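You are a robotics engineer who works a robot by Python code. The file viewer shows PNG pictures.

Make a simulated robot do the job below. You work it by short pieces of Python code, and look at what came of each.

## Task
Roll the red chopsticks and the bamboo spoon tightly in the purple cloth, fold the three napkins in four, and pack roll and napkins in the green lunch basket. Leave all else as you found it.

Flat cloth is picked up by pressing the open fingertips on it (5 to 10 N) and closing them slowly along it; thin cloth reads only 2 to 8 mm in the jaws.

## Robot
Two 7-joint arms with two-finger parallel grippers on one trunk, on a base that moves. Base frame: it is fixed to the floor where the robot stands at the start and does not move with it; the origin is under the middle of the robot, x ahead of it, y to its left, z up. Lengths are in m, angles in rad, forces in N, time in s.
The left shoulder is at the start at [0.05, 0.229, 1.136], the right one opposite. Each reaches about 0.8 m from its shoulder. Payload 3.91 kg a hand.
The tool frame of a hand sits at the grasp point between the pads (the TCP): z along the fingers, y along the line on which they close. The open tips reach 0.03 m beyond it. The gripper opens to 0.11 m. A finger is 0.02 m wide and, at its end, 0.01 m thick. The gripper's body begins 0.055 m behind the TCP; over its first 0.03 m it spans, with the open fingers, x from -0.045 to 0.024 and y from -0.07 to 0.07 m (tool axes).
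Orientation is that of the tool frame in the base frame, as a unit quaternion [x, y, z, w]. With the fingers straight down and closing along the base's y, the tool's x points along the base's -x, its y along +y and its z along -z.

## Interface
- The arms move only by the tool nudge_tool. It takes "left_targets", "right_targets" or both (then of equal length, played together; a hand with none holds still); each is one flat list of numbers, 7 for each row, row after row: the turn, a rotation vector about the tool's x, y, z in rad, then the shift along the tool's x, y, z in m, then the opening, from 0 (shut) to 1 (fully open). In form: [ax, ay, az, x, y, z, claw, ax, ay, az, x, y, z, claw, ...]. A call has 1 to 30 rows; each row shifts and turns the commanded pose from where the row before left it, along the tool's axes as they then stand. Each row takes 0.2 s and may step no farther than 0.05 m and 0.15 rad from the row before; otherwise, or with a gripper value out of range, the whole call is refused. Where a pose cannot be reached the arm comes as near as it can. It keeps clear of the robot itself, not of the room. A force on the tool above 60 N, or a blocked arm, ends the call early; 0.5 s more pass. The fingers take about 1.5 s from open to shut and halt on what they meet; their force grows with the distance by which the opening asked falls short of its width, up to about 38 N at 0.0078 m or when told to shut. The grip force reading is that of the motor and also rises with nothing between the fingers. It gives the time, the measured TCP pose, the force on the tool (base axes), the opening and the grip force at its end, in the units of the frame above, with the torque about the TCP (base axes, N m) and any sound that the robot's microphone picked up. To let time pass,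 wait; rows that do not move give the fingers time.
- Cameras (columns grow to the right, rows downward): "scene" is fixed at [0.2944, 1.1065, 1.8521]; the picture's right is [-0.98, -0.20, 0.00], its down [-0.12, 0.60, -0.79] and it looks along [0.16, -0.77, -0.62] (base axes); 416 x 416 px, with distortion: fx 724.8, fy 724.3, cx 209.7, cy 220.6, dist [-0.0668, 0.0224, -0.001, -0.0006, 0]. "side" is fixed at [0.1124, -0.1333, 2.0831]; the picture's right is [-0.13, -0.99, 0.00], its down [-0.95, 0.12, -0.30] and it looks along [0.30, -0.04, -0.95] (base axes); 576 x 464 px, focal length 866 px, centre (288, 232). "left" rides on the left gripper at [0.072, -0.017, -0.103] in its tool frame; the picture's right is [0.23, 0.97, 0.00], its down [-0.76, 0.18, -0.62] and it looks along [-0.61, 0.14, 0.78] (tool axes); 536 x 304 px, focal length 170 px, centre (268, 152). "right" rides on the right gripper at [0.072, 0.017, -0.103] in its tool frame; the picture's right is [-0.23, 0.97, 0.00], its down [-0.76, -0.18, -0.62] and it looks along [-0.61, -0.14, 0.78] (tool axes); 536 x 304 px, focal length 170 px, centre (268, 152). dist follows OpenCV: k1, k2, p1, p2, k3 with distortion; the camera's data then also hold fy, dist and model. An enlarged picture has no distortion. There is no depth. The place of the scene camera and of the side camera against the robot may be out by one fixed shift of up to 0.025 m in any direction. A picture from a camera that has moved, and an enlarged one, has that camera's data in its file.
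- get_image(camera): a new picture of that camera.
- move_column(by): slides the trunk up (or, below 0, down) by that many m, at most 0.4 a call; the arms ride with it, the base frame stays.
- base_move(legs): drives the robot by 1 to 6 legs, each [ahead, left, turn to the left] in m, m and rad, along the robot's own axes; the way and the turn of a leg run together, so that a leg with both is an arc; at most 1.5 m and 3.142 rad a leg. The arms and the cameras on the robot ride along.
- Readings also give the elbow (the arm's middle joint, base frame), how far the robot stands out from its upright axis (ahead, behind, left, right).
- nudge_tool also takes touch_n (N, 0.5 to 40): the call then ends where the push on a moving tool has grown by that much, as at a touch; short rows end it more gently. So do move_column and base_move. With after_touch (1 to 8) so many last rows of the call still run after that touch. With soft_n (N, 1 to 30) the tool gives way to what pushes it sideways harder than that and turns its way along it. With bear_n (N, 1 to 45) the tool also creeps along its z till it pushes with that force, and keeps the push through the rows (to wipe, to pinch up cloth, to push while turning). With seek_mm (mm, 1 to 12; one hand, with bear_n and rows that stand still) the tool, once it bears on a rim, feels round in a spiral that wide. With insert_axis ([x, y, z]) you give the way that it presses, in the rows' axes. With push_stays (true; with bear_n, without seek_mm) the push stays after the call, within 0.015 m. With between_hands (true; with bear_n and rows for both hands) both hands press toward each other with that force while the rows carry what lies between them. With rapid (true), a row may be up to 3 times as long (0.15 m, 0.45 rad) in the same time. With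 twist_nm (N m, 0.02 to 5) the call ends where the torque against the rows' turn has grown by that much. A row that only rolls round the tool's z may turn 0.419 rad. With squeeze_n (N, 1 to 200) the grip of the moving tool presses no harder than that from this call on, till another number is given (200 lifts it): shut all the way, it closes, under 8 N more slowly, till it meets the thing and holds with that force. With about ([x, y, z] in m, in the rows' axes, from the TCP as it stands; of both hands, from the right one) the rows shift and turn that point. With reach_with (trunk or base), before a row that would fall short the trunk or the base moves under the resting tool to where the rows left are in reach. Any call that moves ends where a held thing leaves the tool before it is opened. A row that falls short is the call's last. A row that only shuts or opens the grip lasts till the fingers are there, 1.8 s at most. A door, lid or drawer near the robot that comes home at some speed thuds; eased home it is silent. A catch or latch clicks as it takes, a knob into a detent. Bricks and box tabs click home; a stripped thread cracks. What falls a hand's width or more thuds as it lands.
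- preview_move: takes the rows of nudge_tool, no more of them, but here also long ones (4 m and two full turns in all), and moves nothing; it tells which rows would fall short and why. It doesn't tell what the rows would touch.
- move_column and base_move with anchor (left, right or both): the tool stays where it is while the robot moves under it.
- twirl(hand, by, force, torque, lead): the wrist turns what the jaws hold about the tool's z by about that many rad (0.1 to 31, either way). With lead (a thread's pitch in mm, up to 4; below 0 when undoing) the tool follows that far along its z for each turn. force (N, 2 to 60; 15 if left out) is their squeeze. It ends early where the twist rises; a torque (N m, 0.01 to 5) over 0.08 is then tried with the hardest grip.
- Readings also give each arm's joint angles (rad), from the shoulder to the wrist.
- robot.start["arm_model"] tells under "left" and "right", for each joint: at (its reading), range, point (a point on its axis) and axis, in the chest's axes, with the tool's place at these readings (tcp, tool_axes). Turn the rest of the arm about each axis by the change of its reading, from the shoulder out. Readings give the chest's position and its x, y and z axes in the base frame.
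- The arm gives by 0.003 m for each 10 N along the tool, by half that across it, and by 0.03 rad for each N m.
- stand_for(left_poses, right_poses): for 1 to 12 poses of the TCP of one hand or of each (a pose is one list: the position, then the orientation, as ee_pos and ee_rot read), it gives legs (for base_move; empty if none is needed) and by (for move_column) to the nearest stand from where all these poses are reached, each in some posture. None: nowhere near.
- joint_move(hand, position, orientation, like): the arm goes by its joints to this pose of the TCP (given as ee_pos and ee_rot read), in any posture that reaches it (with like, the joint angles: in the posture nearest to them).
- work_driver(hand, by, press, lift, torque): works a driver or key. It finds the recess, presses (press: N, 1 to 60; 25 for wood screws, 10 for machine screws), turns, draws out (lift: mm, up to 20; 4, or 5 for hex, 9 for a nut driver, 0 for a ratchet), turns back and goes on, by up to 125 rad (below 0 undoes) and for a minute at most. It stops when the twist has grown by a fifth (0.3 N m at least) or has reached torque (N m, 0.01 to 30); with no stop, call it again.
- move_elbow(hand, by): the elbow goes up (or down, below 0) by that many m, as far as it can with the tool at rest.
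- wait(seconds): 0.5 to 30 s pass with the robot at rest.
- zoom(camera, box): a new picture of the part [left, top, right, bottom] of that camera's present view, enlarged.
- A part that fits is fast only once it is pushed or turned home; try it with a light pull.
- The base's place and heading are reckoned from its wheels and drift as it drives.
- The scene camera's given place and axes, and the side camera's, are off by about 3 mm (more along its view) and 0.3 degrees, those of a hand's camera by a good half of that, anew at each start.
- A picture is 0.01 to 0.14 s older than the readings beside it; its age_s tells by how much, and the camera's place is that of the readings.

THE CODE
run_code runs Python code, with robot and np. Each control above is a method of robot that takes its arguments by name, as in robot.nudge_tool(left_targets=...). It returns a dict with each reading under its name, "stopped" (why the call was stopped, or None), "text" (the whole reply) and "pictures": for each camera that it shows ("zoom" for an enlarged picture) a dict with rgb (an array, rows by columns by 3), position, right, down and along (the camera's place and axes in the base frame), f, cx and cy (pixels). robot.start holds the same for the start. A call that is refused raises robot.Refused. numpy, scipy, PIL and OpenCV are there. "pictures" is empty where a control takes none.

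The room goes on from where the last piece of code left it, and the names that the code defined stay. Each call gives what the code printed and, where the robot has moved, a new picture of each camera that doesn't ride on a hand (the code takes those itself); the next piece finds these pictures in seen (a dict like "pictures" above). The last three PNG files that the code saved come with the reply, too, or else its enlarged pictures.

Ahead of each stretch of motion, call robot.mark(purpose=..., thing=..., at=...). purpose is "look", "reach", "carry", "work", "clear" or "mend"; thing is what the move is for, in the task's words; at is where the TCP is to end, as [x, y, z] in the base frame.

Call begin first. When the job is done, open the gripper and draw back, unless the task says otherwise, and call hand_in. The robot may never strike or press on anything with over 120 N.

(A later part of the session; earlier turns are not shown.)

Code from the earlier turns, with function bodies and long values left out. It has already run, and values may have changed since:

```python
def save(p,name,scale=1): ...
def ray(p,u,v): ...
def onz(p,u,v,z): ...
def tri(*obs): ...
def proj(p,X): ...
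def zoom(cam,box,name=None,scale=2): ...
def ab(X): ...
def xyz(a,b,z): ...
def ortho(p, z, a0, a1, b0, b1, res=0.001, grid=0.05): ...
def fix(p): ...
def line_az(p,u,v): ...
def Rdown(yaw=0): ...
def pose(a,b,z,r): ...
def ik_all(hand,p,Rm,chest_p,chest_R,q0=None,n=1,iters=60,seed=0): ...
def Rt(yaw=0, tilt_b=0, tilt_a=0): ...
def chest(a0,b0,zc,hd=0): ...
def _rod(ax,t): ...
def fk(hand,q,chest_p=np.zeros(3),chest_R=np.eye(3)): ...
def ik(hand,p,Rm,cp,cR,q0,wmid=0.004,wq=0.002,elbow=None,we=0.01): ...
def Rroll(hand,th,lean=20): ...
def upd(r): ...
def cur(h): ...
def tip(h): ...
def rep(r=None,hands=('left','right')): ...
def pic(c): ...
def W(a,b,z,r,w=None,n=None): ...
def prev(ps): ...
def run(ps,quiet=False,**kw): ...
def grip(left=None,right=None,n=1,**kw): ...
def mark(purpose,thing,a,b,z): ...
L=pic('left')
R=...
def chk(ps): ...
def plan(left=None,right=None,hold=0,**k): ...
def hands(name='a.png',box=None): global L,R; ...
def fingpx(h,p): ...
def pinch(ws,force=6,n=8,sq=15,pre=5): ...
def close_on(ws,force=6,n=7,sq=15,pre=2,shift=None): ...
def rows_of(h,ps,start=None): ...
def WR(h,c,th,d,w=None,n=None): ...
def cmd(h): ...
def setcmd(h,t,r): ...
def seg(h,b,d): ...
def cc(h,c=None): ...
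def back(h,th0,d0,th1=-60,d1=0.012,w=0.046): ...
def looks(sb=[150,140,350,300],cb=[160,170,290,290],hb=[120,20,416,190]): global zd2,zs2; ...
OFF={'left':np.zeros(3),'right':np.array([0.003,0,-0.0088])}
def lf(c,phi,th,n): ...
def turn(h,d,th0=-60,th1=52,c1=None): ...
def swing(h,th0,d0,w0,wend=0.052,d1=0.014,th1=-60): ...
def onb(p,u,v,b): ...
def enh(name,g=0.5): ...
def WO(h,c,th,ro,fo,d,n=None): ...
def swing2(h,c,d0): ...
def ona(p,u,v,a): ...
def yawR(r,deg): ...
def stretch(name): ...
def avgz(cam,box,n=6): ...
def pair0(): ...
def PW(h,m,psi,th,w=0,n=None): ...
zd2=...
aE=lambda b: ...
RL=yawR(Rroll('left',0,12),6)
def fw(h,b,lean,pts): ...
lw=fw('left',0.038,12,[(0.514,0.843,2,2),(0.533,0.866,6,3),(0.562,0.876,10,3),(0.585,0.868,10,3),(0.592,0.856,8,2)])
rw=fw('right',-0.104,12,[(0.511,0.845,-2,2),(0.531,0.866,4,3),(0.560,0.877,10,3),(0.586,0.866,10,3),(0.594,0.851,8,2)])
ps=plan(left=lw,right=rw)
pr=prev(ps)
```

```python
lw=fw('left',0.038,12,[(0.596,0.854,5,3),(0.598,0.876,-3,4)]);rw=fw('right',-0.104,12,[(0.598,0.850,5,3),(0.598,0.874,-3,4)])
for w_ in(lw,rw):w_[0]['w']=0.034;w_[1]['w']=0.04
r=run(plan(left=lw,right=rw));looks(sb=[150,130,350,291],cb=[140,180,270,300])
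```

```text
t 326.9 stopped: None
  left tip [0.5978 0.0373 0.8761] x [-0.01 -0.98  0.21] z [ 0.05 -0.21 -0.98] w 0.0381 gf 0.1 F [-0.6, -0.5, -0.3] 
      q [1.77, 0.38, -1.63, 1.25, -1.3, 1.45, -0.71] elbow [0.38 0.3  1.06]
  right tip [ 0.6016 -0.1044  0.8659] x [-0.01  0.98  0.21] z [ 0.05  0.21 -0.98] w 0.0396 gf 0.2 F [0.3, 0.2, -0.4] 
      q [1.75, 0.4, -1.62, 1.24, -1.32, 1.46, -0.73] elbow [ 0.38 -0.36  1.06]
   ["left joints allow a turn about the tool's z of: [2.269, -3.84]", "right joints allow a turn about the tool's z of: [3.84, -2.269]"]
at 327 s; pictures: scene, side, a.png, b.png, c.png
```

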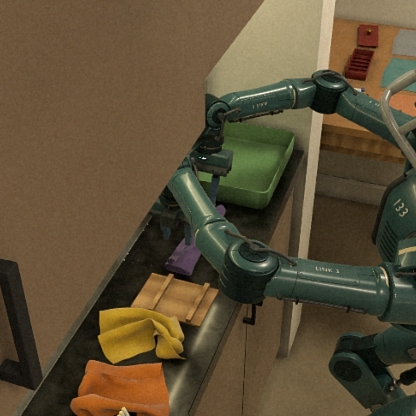

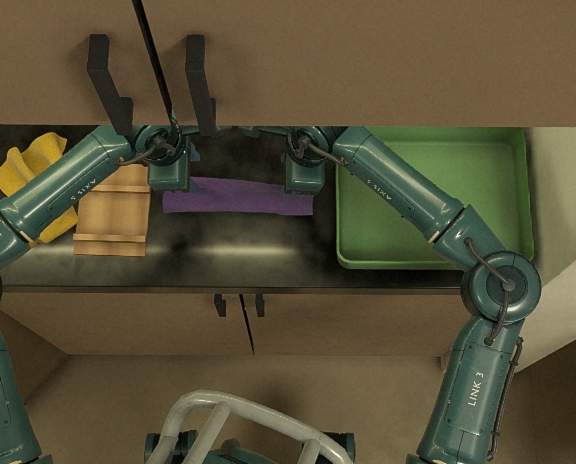

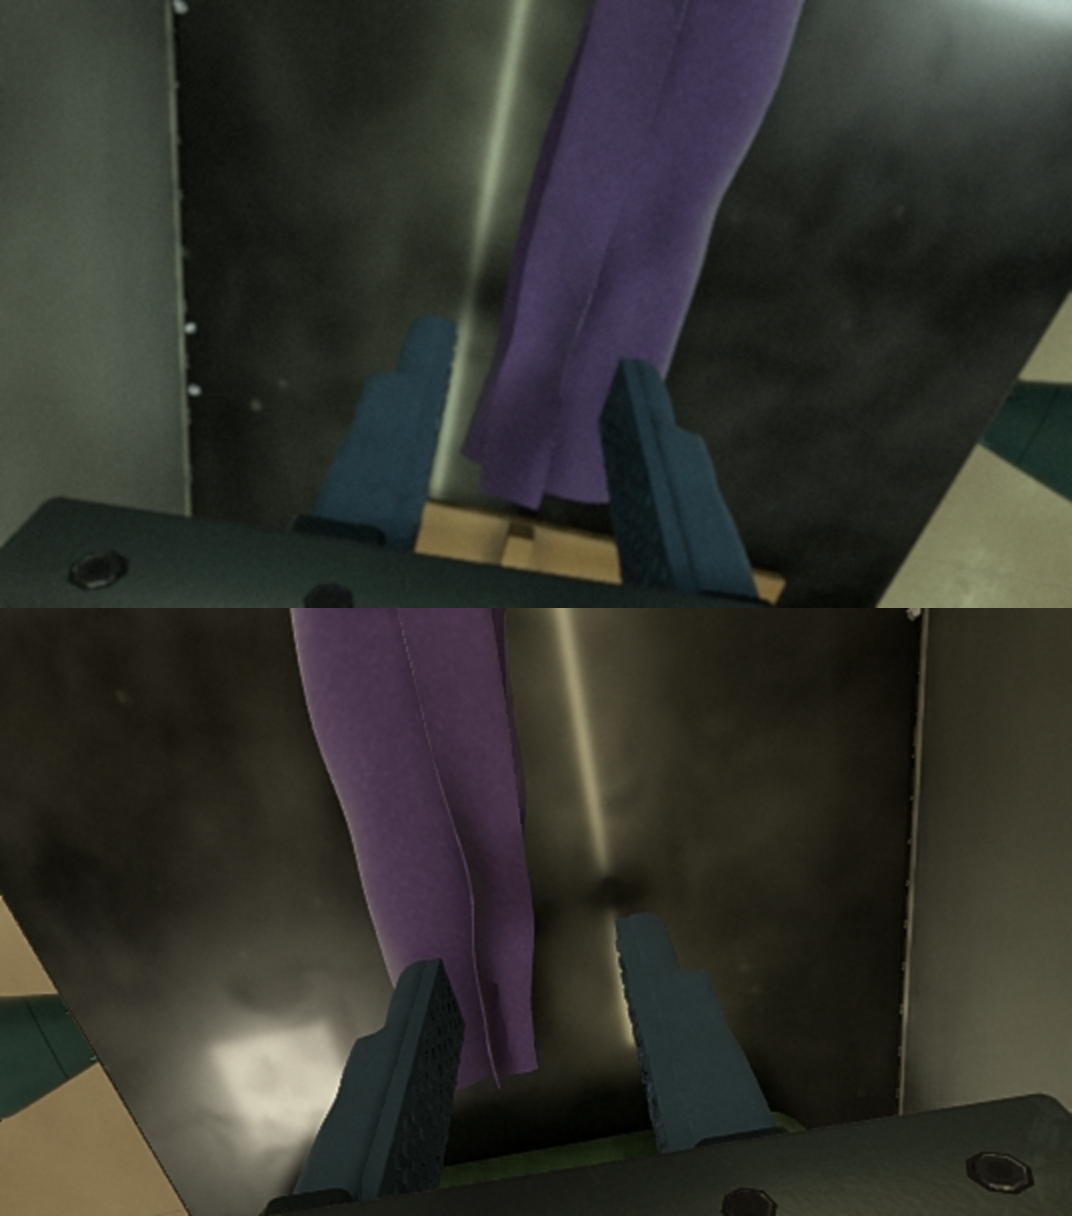

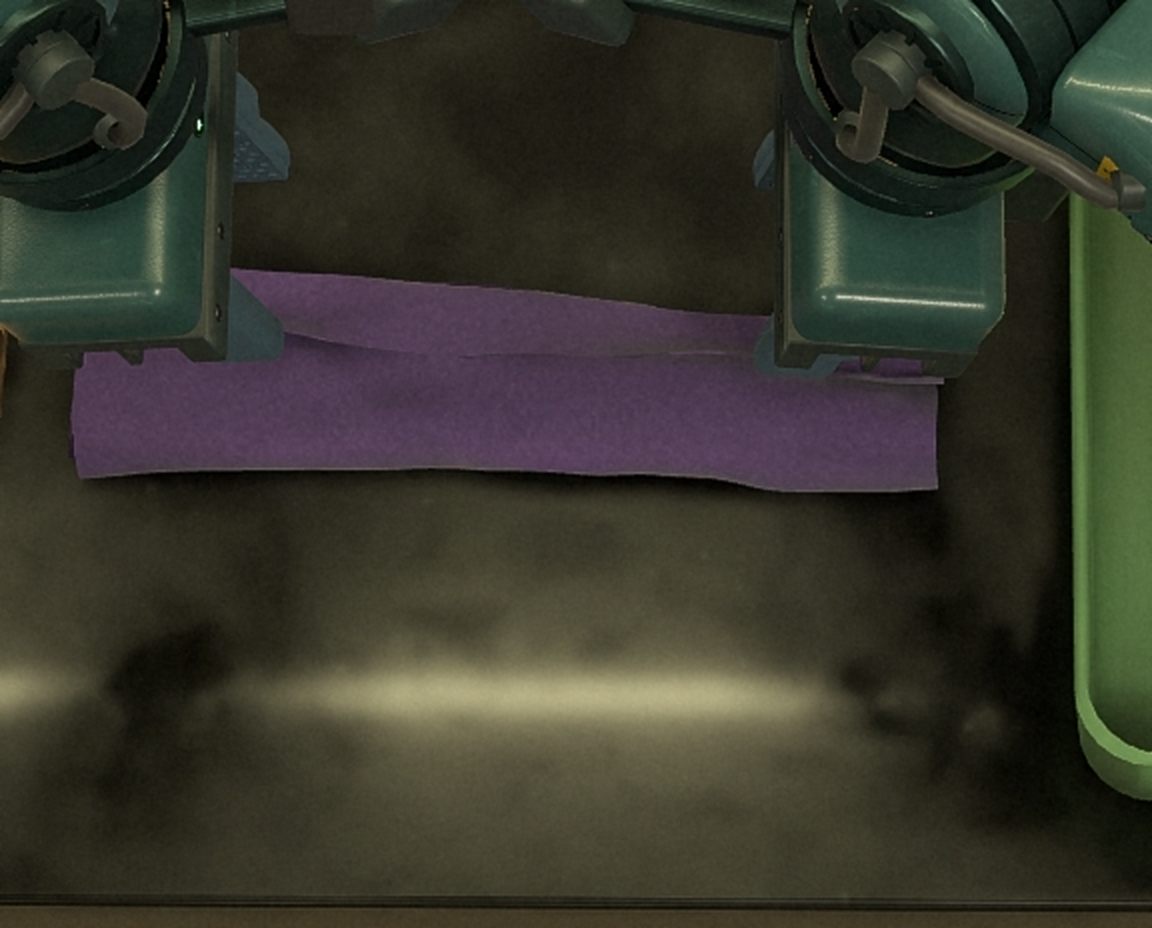

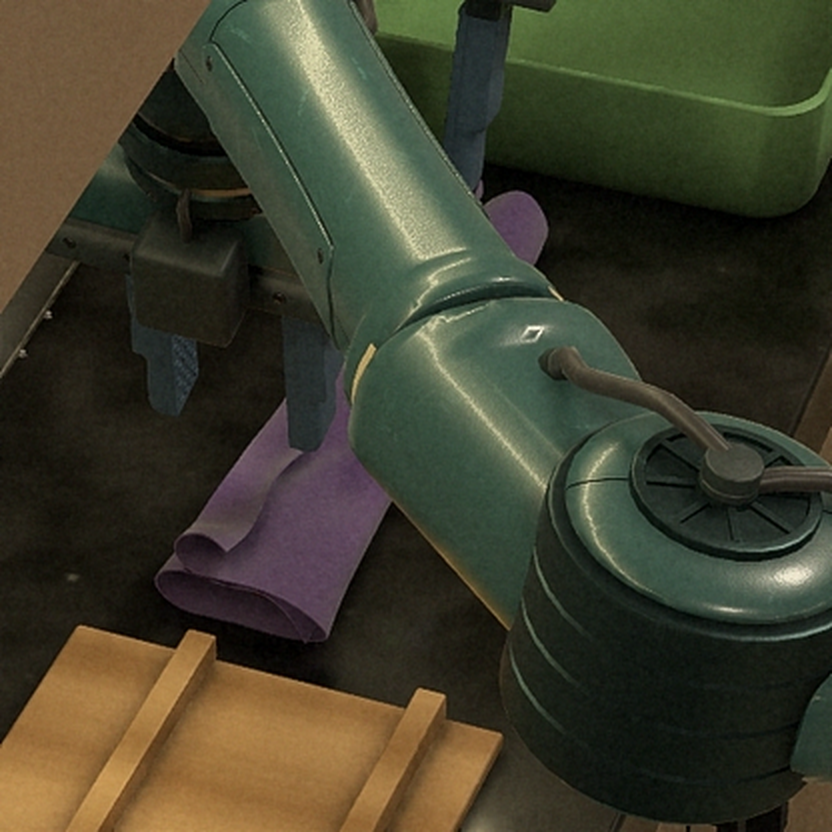

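```python
X,e=tri((L,600/2,285/2),(zd2,345/2,347/2));print(np.round(ab(X),4),e)
mark('work','purple cloth: stroke its end round the roll',0.625,0.02,0.838)
def fw(h,b,lean,pts,w=0):return [W(a+OFF[h][0],b,z+OFF[h][2],Rroll(h,th,lean),w,n=n) for a,z,th,n in pts]
lw=fw('left',0.022,16,[(0.575,0.872,-10,3),(0.565,0.856,-12,3),(0.582,0.8505,-12,3),(0.605,0.850,-12,3),(0.620,0.846,-12,2),(0.627,0.837,-12,2)])
rw=fw('right',-0.108,14,[(0.57,0.869,-10,3),(0.558,0.851,-12,3),(0.574,0.8455,-12,3),(0.594,0.845,-12,3),(0.607,0.841,-12,2),(0.613,0.834,-12,2)])
lw[0]['w']=rw[0]['w']=0.012
ps=plan(left=lw,right=rw);pr=prev(ps)
if 'every row is in reach' in pr['text']:
    r=run(ps);looks(sb=[150,130,350,291],cb=[140,180,270,300])
```

```text
[0.5837 0.0173 0.8433] [0.0011, 0.0011]
preview [18, 18] every row is in reach
t 330.8 stopped: None
  left tip [0.6264 0.0235 0.8367] x [-0.06 -0.96  0.27] z [ 0.2  -0.27 -0.94] w 0.0 gf 0.0 F [-0.4, -0.4, -0.5] 
      q [1.7, 0.41, -1.66, 1.31, -1.44, 1.22, -0.71] elbow [0.38 0.3  1.04]
  right tip [ 0.6157 -0.1075  0.8274] x [-0.05  0.97  0.24] z [ 0.21  0.24 -0.95] w 0.0 gf 29.4 F [0.2, -0.1, 3.9] 
      q [1.68, 0.49, -1.64, 1.4, -1.49, 1.24, -0.68] elbow [ 0.37 -0.39  1.03]
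   ["left joints allow a turn about the tool's z of: [2.269, -4.014]", "right joints allow a turn about the tool's z of: [3.665, -2.269]"]
at 331 s; pictures: scene, side, a.png, b.png, c.png
```

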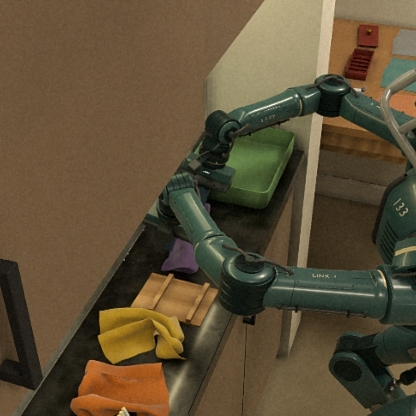

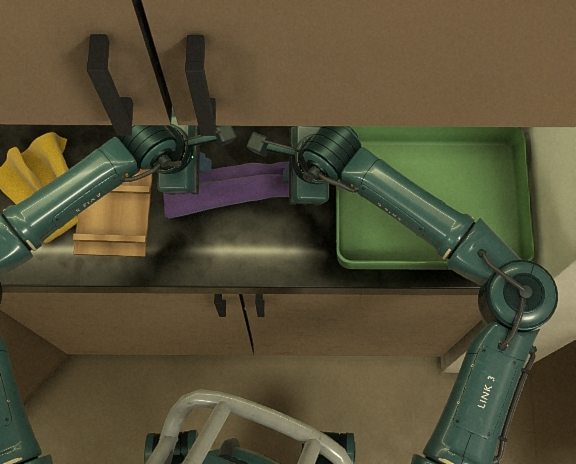

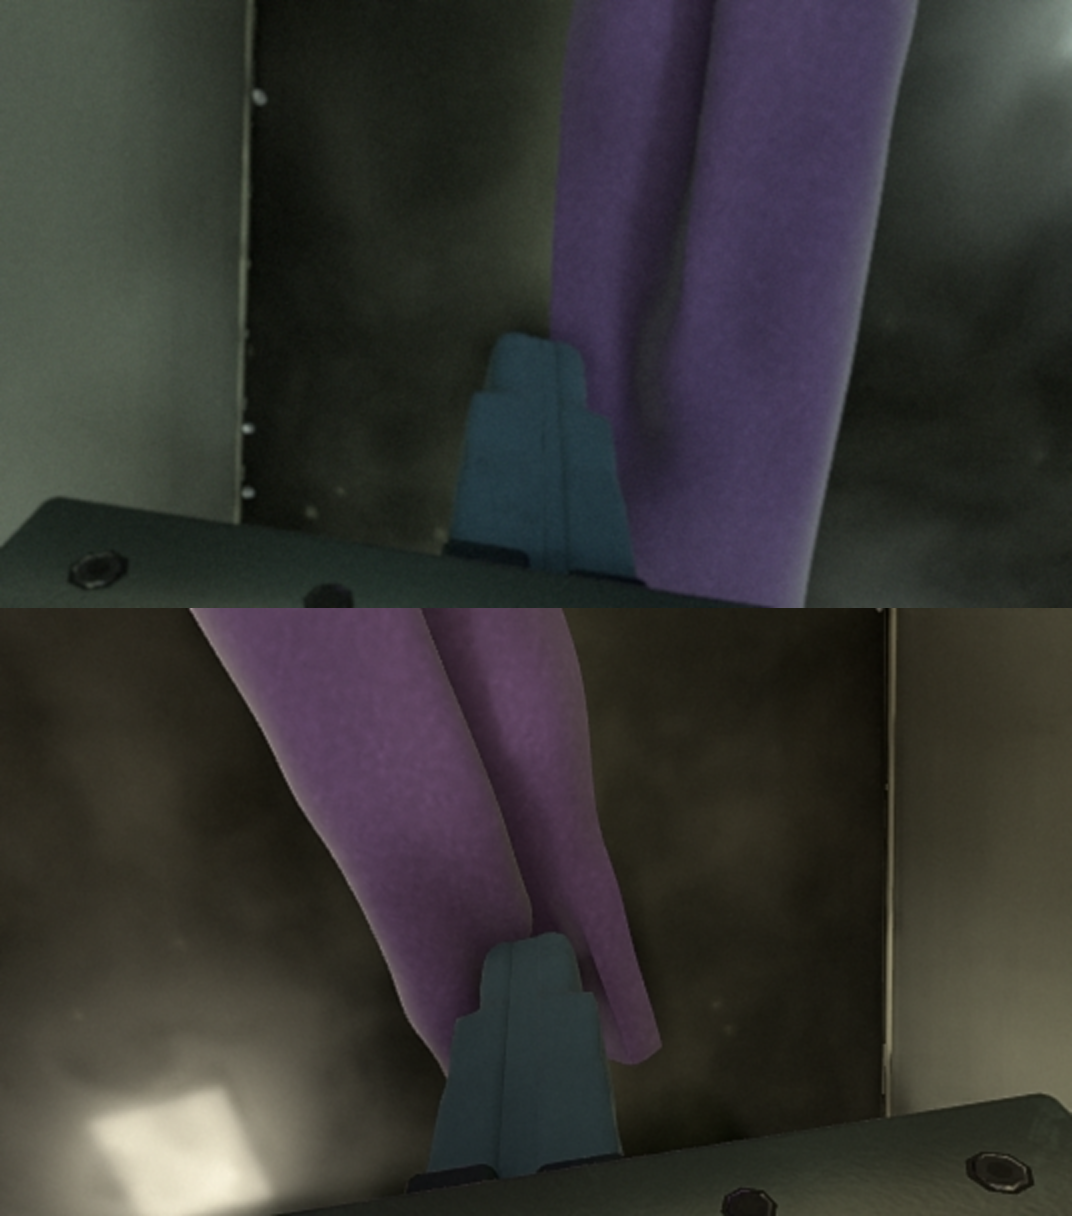

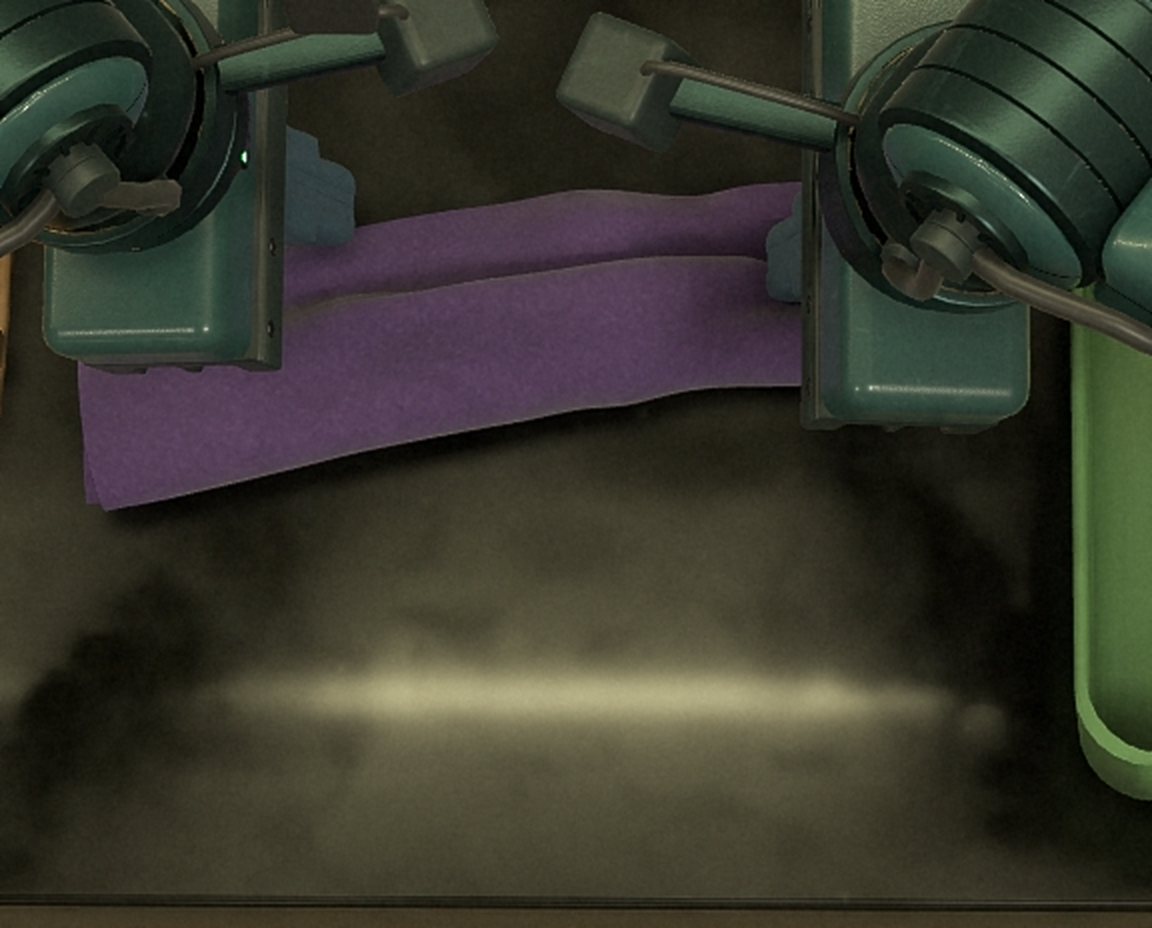

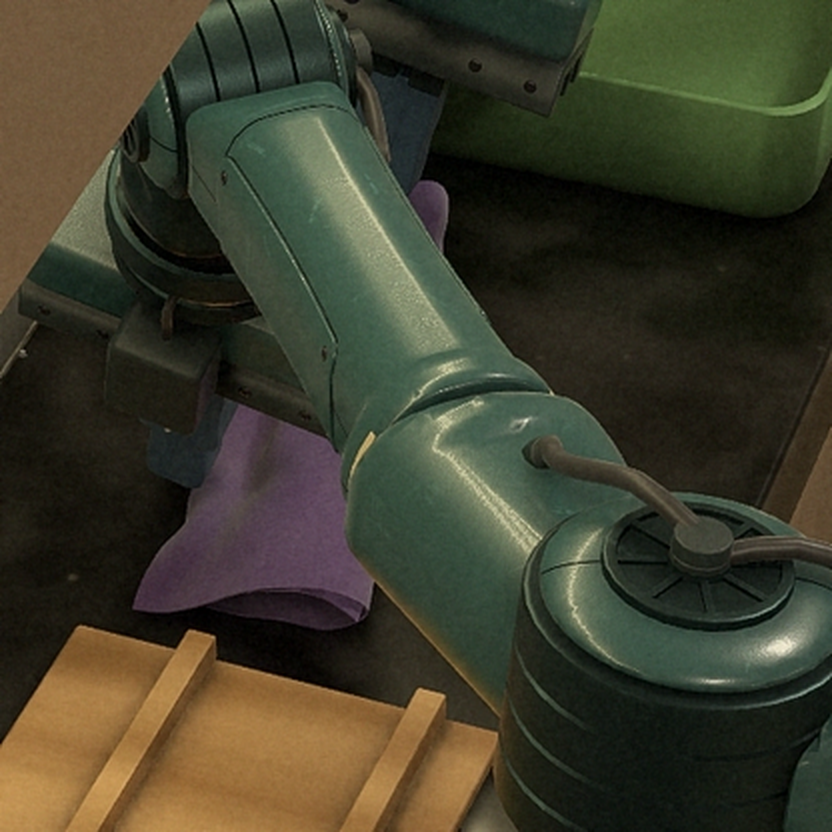

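```python
mark('reach','the roll, to tuck its end under',0.585,0.03,0.875)
lw=[W(0.622,0.026,0.858,Rroll('left',-12,18),0.008,n=3),W(0.59,0.035,0.878,yawR(Rroll('left',-8,26),8),0.05,n=5)]
rw=[W(0.618,-0.105,0.85,Rroll('right',-12,15),0.008,n=3),W(0.60,-0.075,0.868,yawR(Rroll('right',-8,18),8),0.05,n=5)]
ps=plan(left=lw,right=rw);pr=prev(ps)
if 'every row is in reach' in pr['text']:
    r=run(ps);hands(box=[130,0,400,160]);zd2=fix(zoom('side',[150,130,350,291],'b.png'));zs2=fix(zoom('scene',[150,225,215,290],'c.png'));enh('c.png',0.6)
```

```text
preview [10, 10] every row is in reach
t 333.6 stopped: None
  left tip [0.5906 0.0349 0.8788] x [ 0.07 -0.9   0.43] z [ 0.18 -0.41 -0.89] w 0.051 gf 0.0 F [-0.4, -0.5, -0.2] 
      q [1.72, 0.58, -1.57, 1.5, -1.34, 1.2, -0.56] elbow [0.36 0.35 1.05]
  right tip [ 0.5996 -0.0755  0.8669] x [-0.17  0.94  0.3 ] z [ 0.09  0.32 -0.94] w 0.0508 gf 0.2 F [0.2, 0.3, -0.3] 
      q [1.7, 0.42, -1.56, 1.31, -1.34, 1.35, -0.84] elbow [ 0.38 -0.37  1.04]
   ["left joints allow a turn about the tool's z of: [2.443, -3.665]", "right joints allow a turn about the tool's z of: [4.189, -2.094]"]
at 334 s; pictures: scene, side, a.png, b.png, c.png
```

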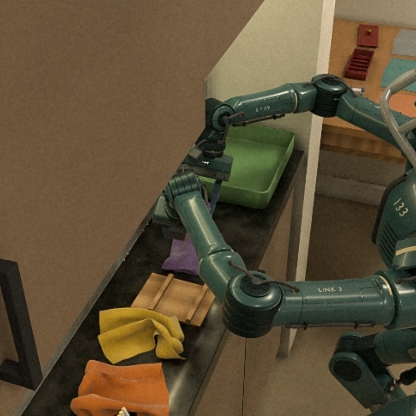

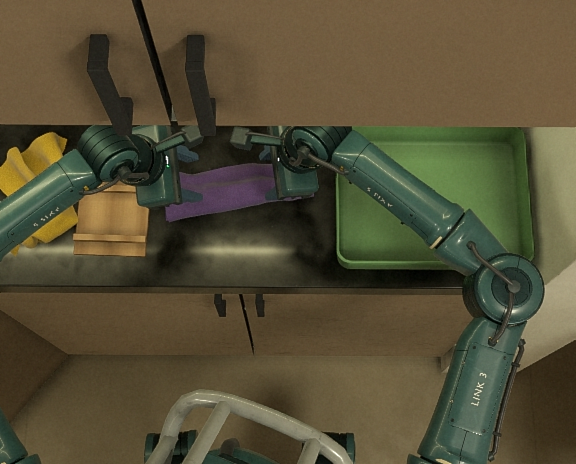

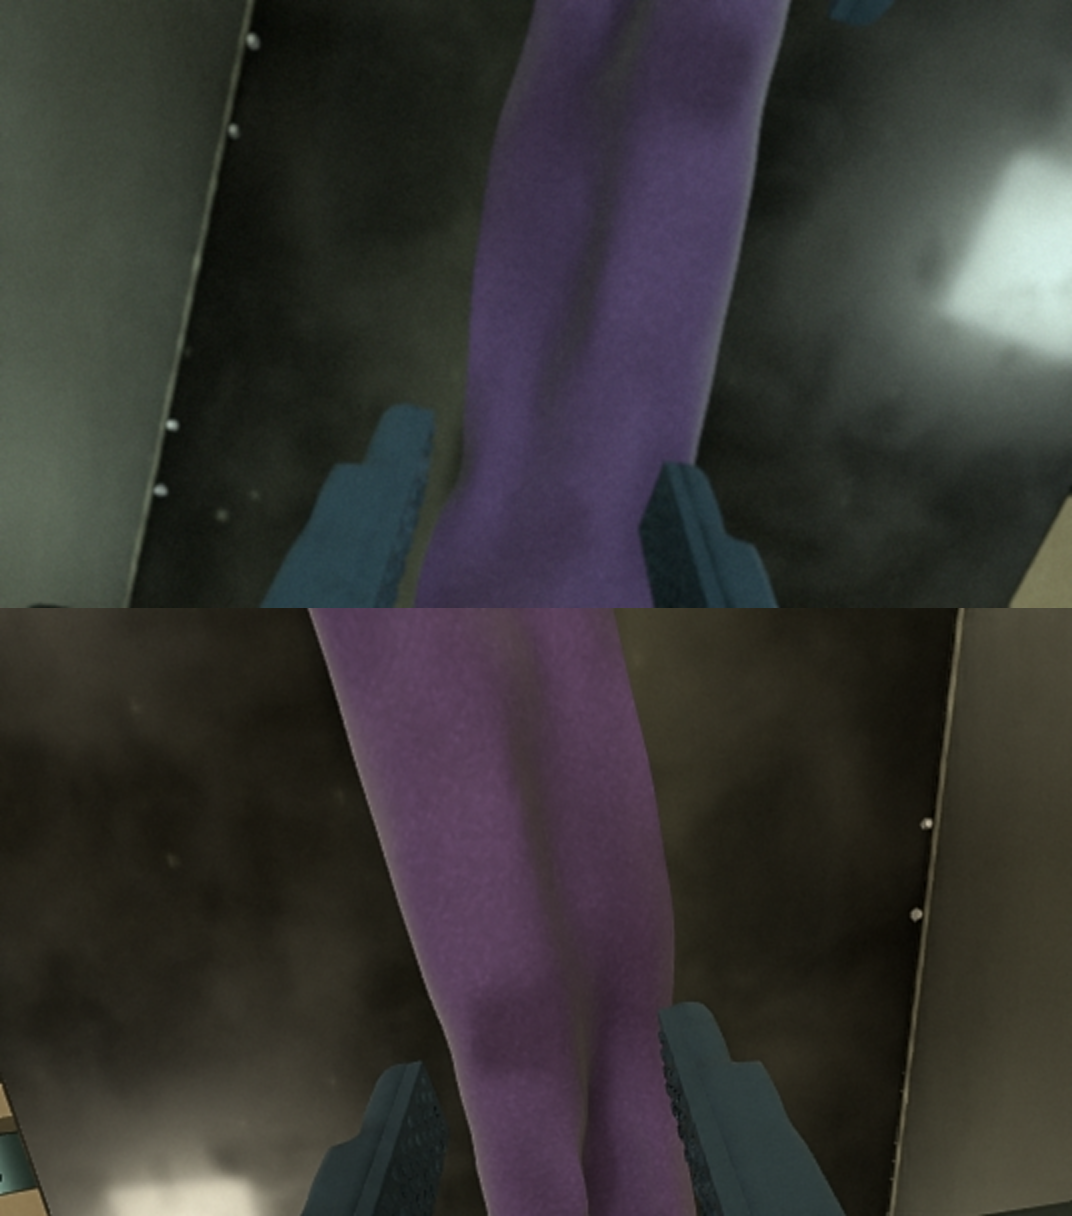

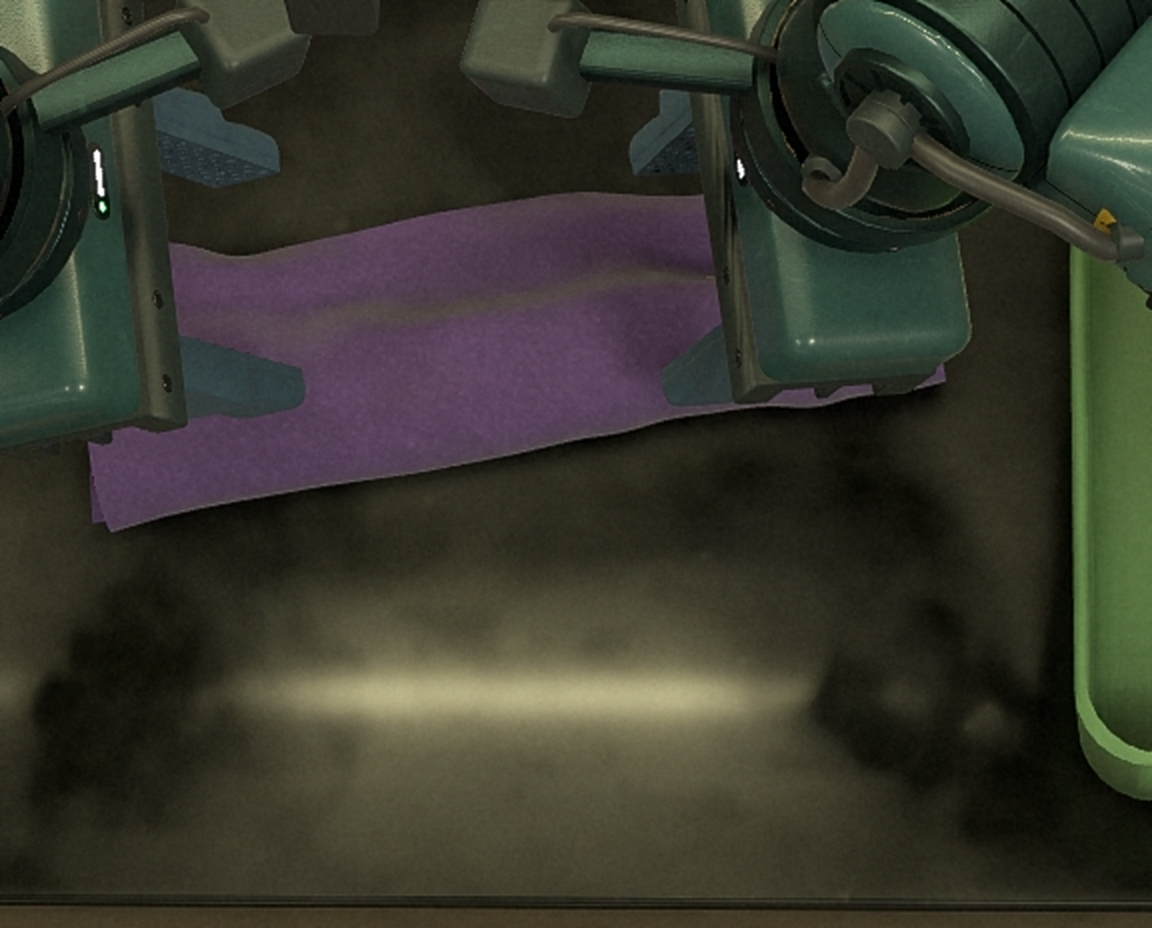

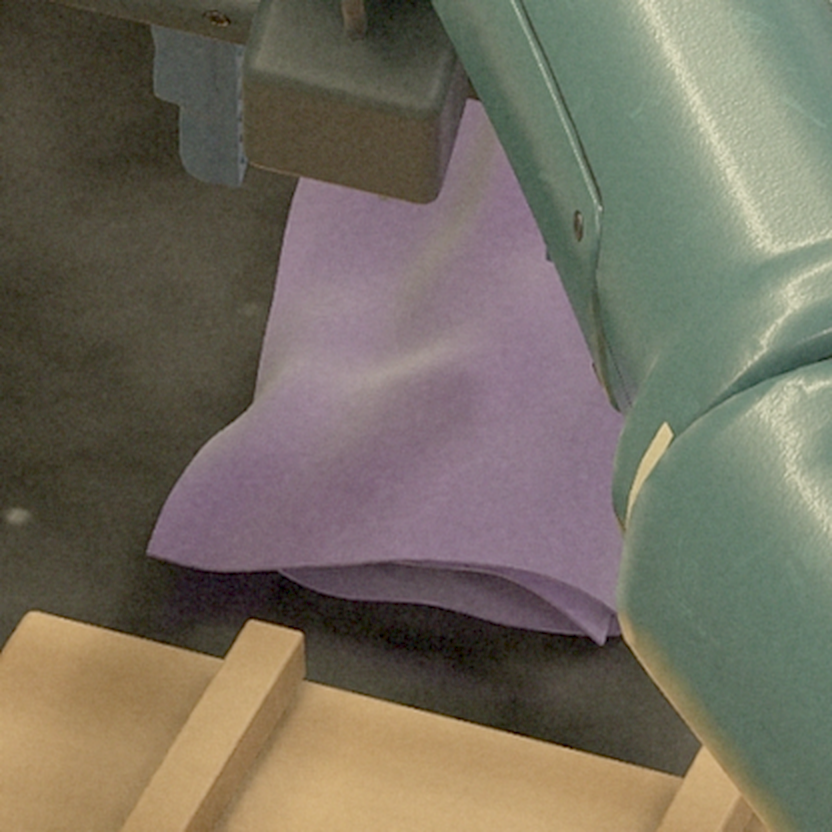

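```python
mark('reach','the roll, right end',0.598,-0.118,0.85)
RR=yawR(Rroll('right',0,10),8)
rw=[W(0.599,-0.112,0.85,RR,0.052,n=4),W(0.599,-0.118,0.8222,RR,0.052,n=4)]
ps=plan(right=rw);pr=prev(ps);r=run(ps)
mark('work','the roll: hold it and pull the outer layer tight',0.56,-0.118,0.856)
r=run(plan(right=[W(0.599,-0.118,0.8218,RR,0.0,n=8)],hold=4,ease=False),squeeze_n=14)
looks(sb=[150,130,350,291],cb=[140,180,270,300])
```

```text
preview [10] every row is in reach
t 335.9 stopped: None
  right tip [ 0.5992 -0.1179  0.8223] x [-0.14  0.97  0.18] z [-0.02  0.18 -0.98] w 0.0508 gf 0.1 F [0.6, 0.6, -0.4] 
      q [1.66, 0.4, -1.62, 1.2, -1.35, 1.47, -0.91] elbow [ 0.38 -0.36  1.03]
   ["right joints allow a turn about the tool's z of: [4.014, -2.094]"]
t 340.4 stopped: None
  right tip [ 0.5996 -0.1179  0.8224] x [-0.14  0.98  0.17] z [-0.02  0.17 -0.99] w 0.0099 gf 12.4 F [0.9, 0.6, 2.4] 
      q [1.66, 0.39, -1.62, 1.2, -1.35, 1.48, -0.91] elbow [ 0.38 -0.36  1.03]
   ["right joints allow a turn about the tool's z of: [4.014, -2.094]"]
at 340 s; pictures: scene, side, a.png, b.png, c.png
```

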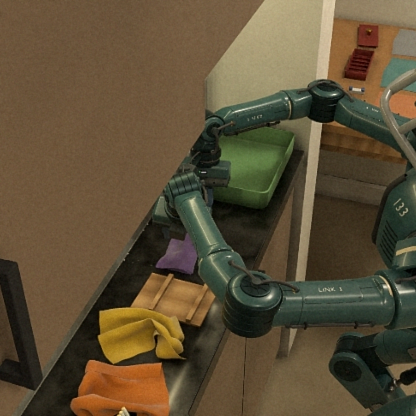

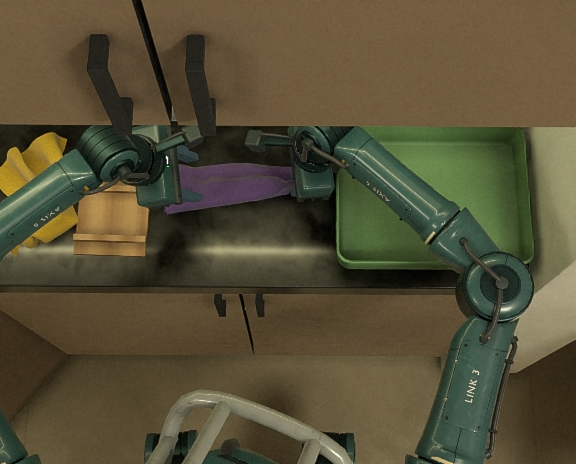

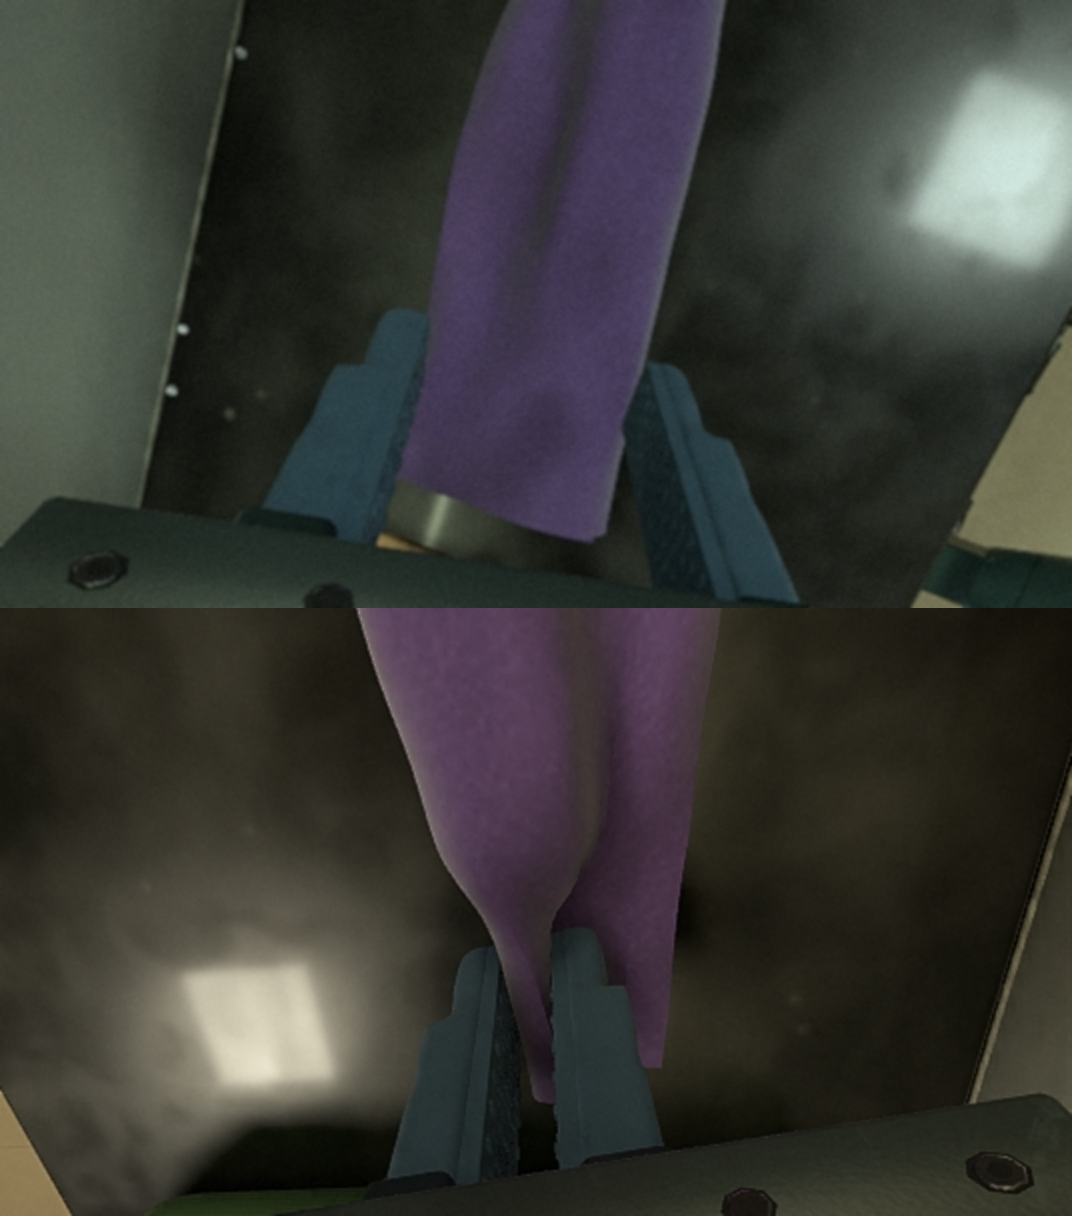

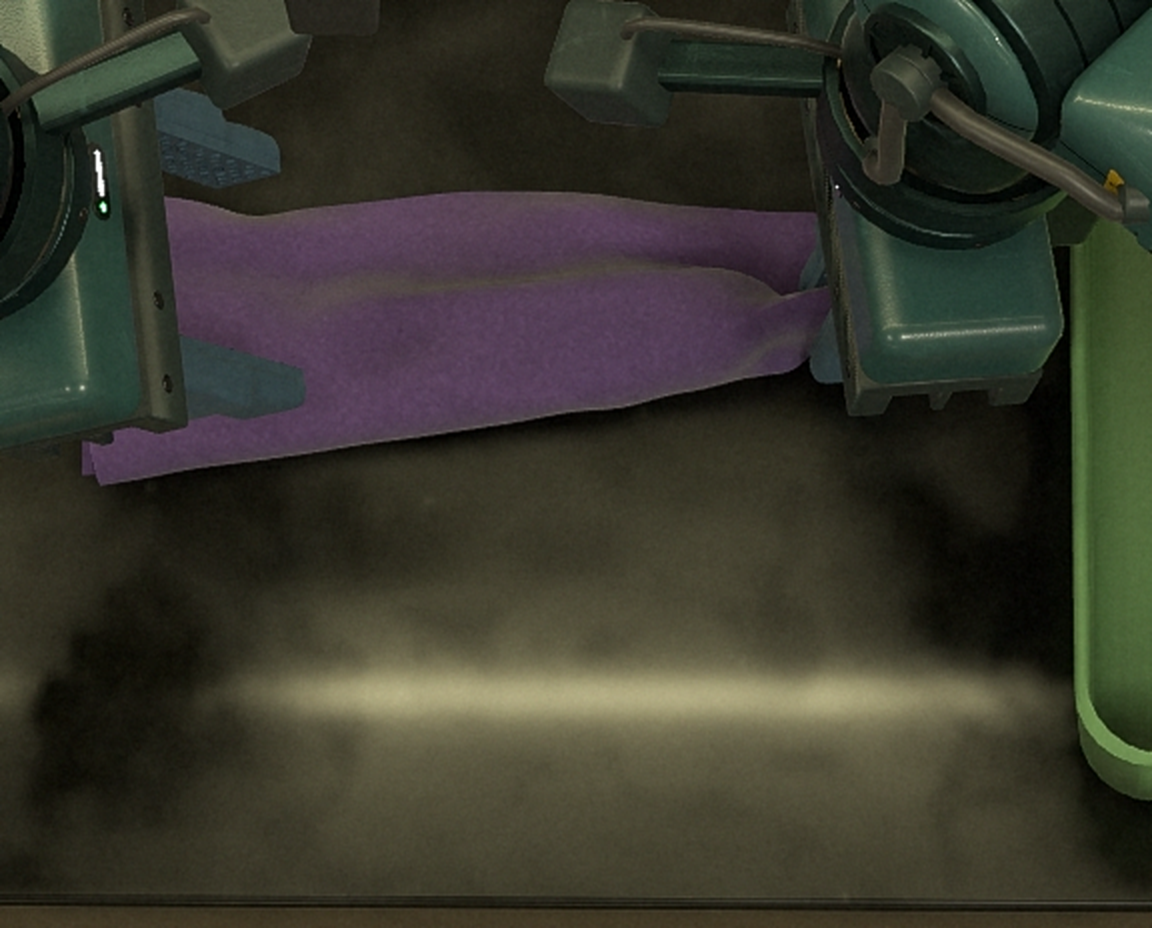

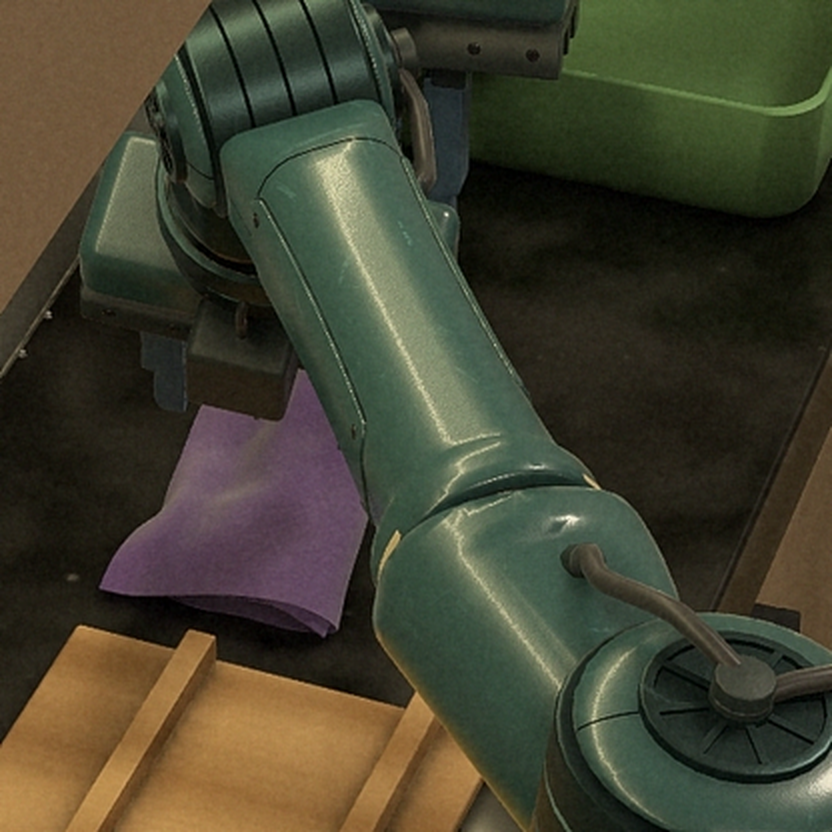

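```python
RL=yawR(Rroll('left',5,18),6)
ps=plan(left=[W(0.583,0.03,0.856,RL,0.058,n=3),W(0.582,0.028,0.8345,RL,0.058,n=4)]);r=run(ps,quiet=True)
r=run(plan(left=[W(0.582,0.028,0.828,RL,0.058,n=3)]),touch_n=2)
tl=tip('left')
hands(box=[120,20,416,190])
```

```text
t 343.7 stopped: stopped in row 3 (left hand): the force on the tool changed by as much as was asked; the commanded pose now lies on the row's line, as far along as the tool got
  left tip [0.5816 0.028  0.8331] x [ 0.13 -0.94  0.31] z [-0.05 -0.32 -0.95] w 0.0585 gf 0.1 F [-0.6, 0.5, 0.7] 
      q [1.66, 0.42, -1.61, 1.27, -1.24, 1.38, -0.63] elbow [0.38 0.31 1.03]
   ["left joints allow a turn about the tool's z of: [2.269, -4.014]", "stopped in row 3 (left hand): the force on the tool changed by as much as was asked; the commanded pose now lies on the row's line, as far along as the tool got"]
at 344 s; pictures: scene, side, a.png
```

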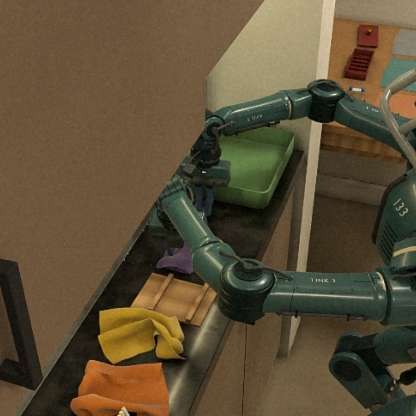

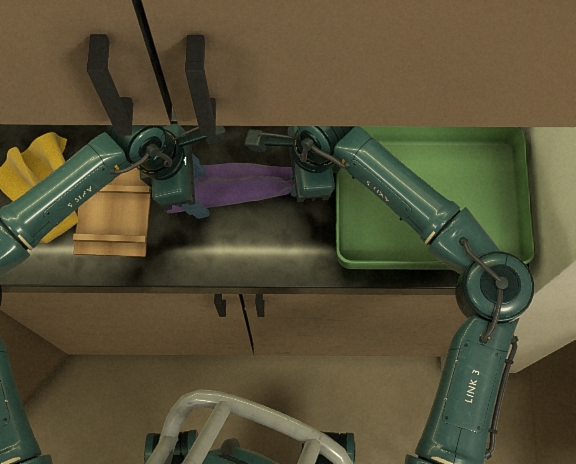

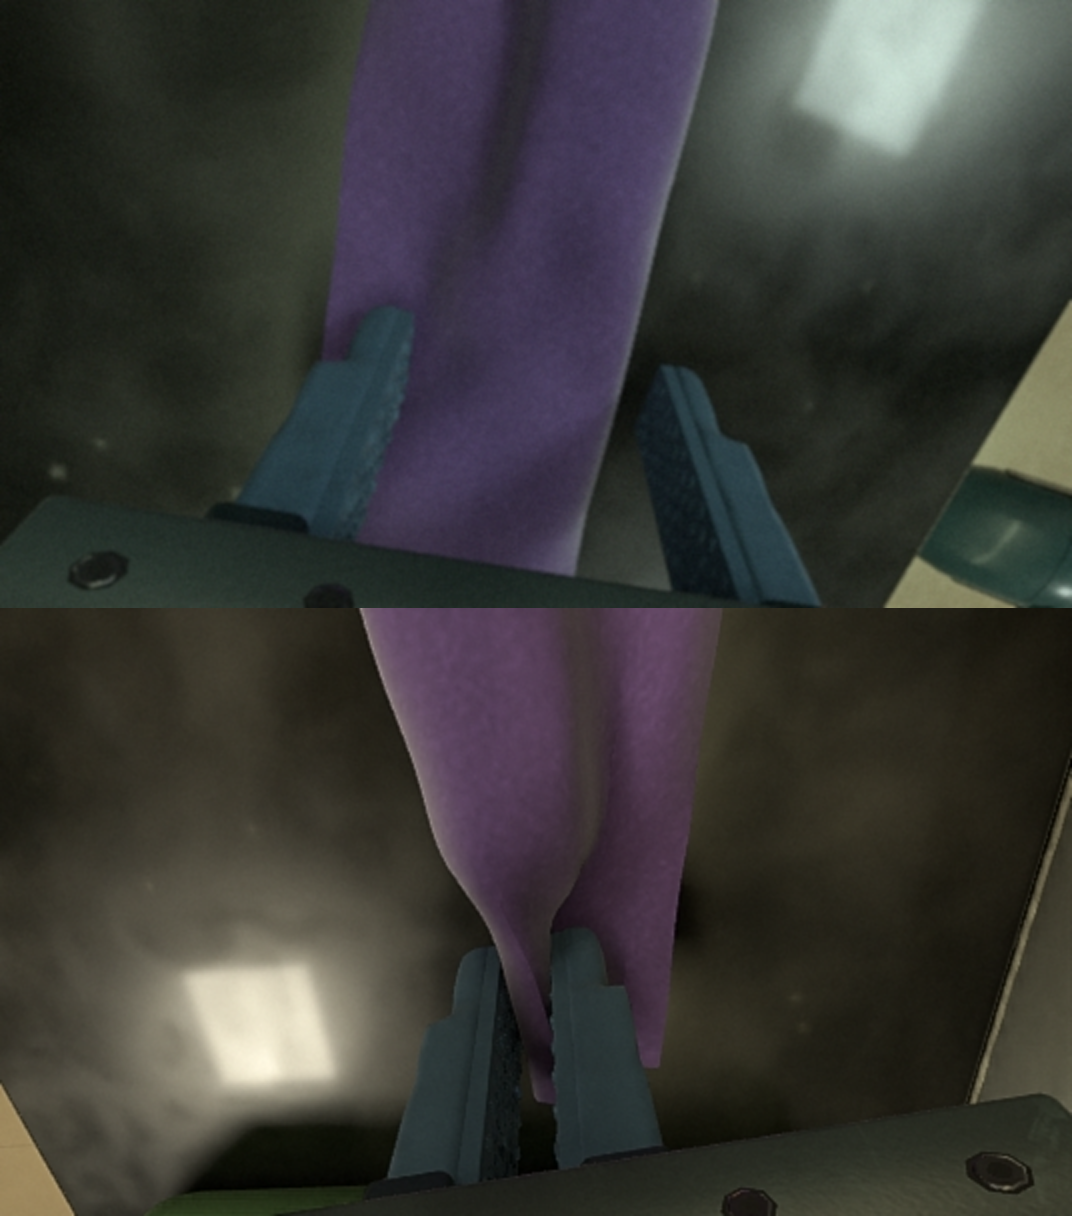

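```python
r=run(plan(left=[W(tl[0],tl[1],tl[2]-0.0005,RL,0.058,n=1.5),W(tl[0]+0.019,tl[1]+0.002,tl[2]+0.0001,RL,0.071,n=6)]),bear_n=3)
looks(sb=[150,130,350,291],cb=[140,180,270,300])
```

```text
t 346.0 stopped: None
  left tip [0.6001 0.0284 0.8329] x [ 0.12 -0.94  0.31] z [-0.04 -0.31 -0.95] w 0.07 gf 0.1 F [-2.0, 0.1, 3.7] 
      q [1.66, 0.37, -1.6, 1.15, -1.24, 1.41, -0.7] elbow [0.38 0.29 1.03]
   ["left joints allow a turn about the tool's z of: [2.269, -3.84]"]
at 346 s; pictures: scene, side, a.png, b.png, c.png
```

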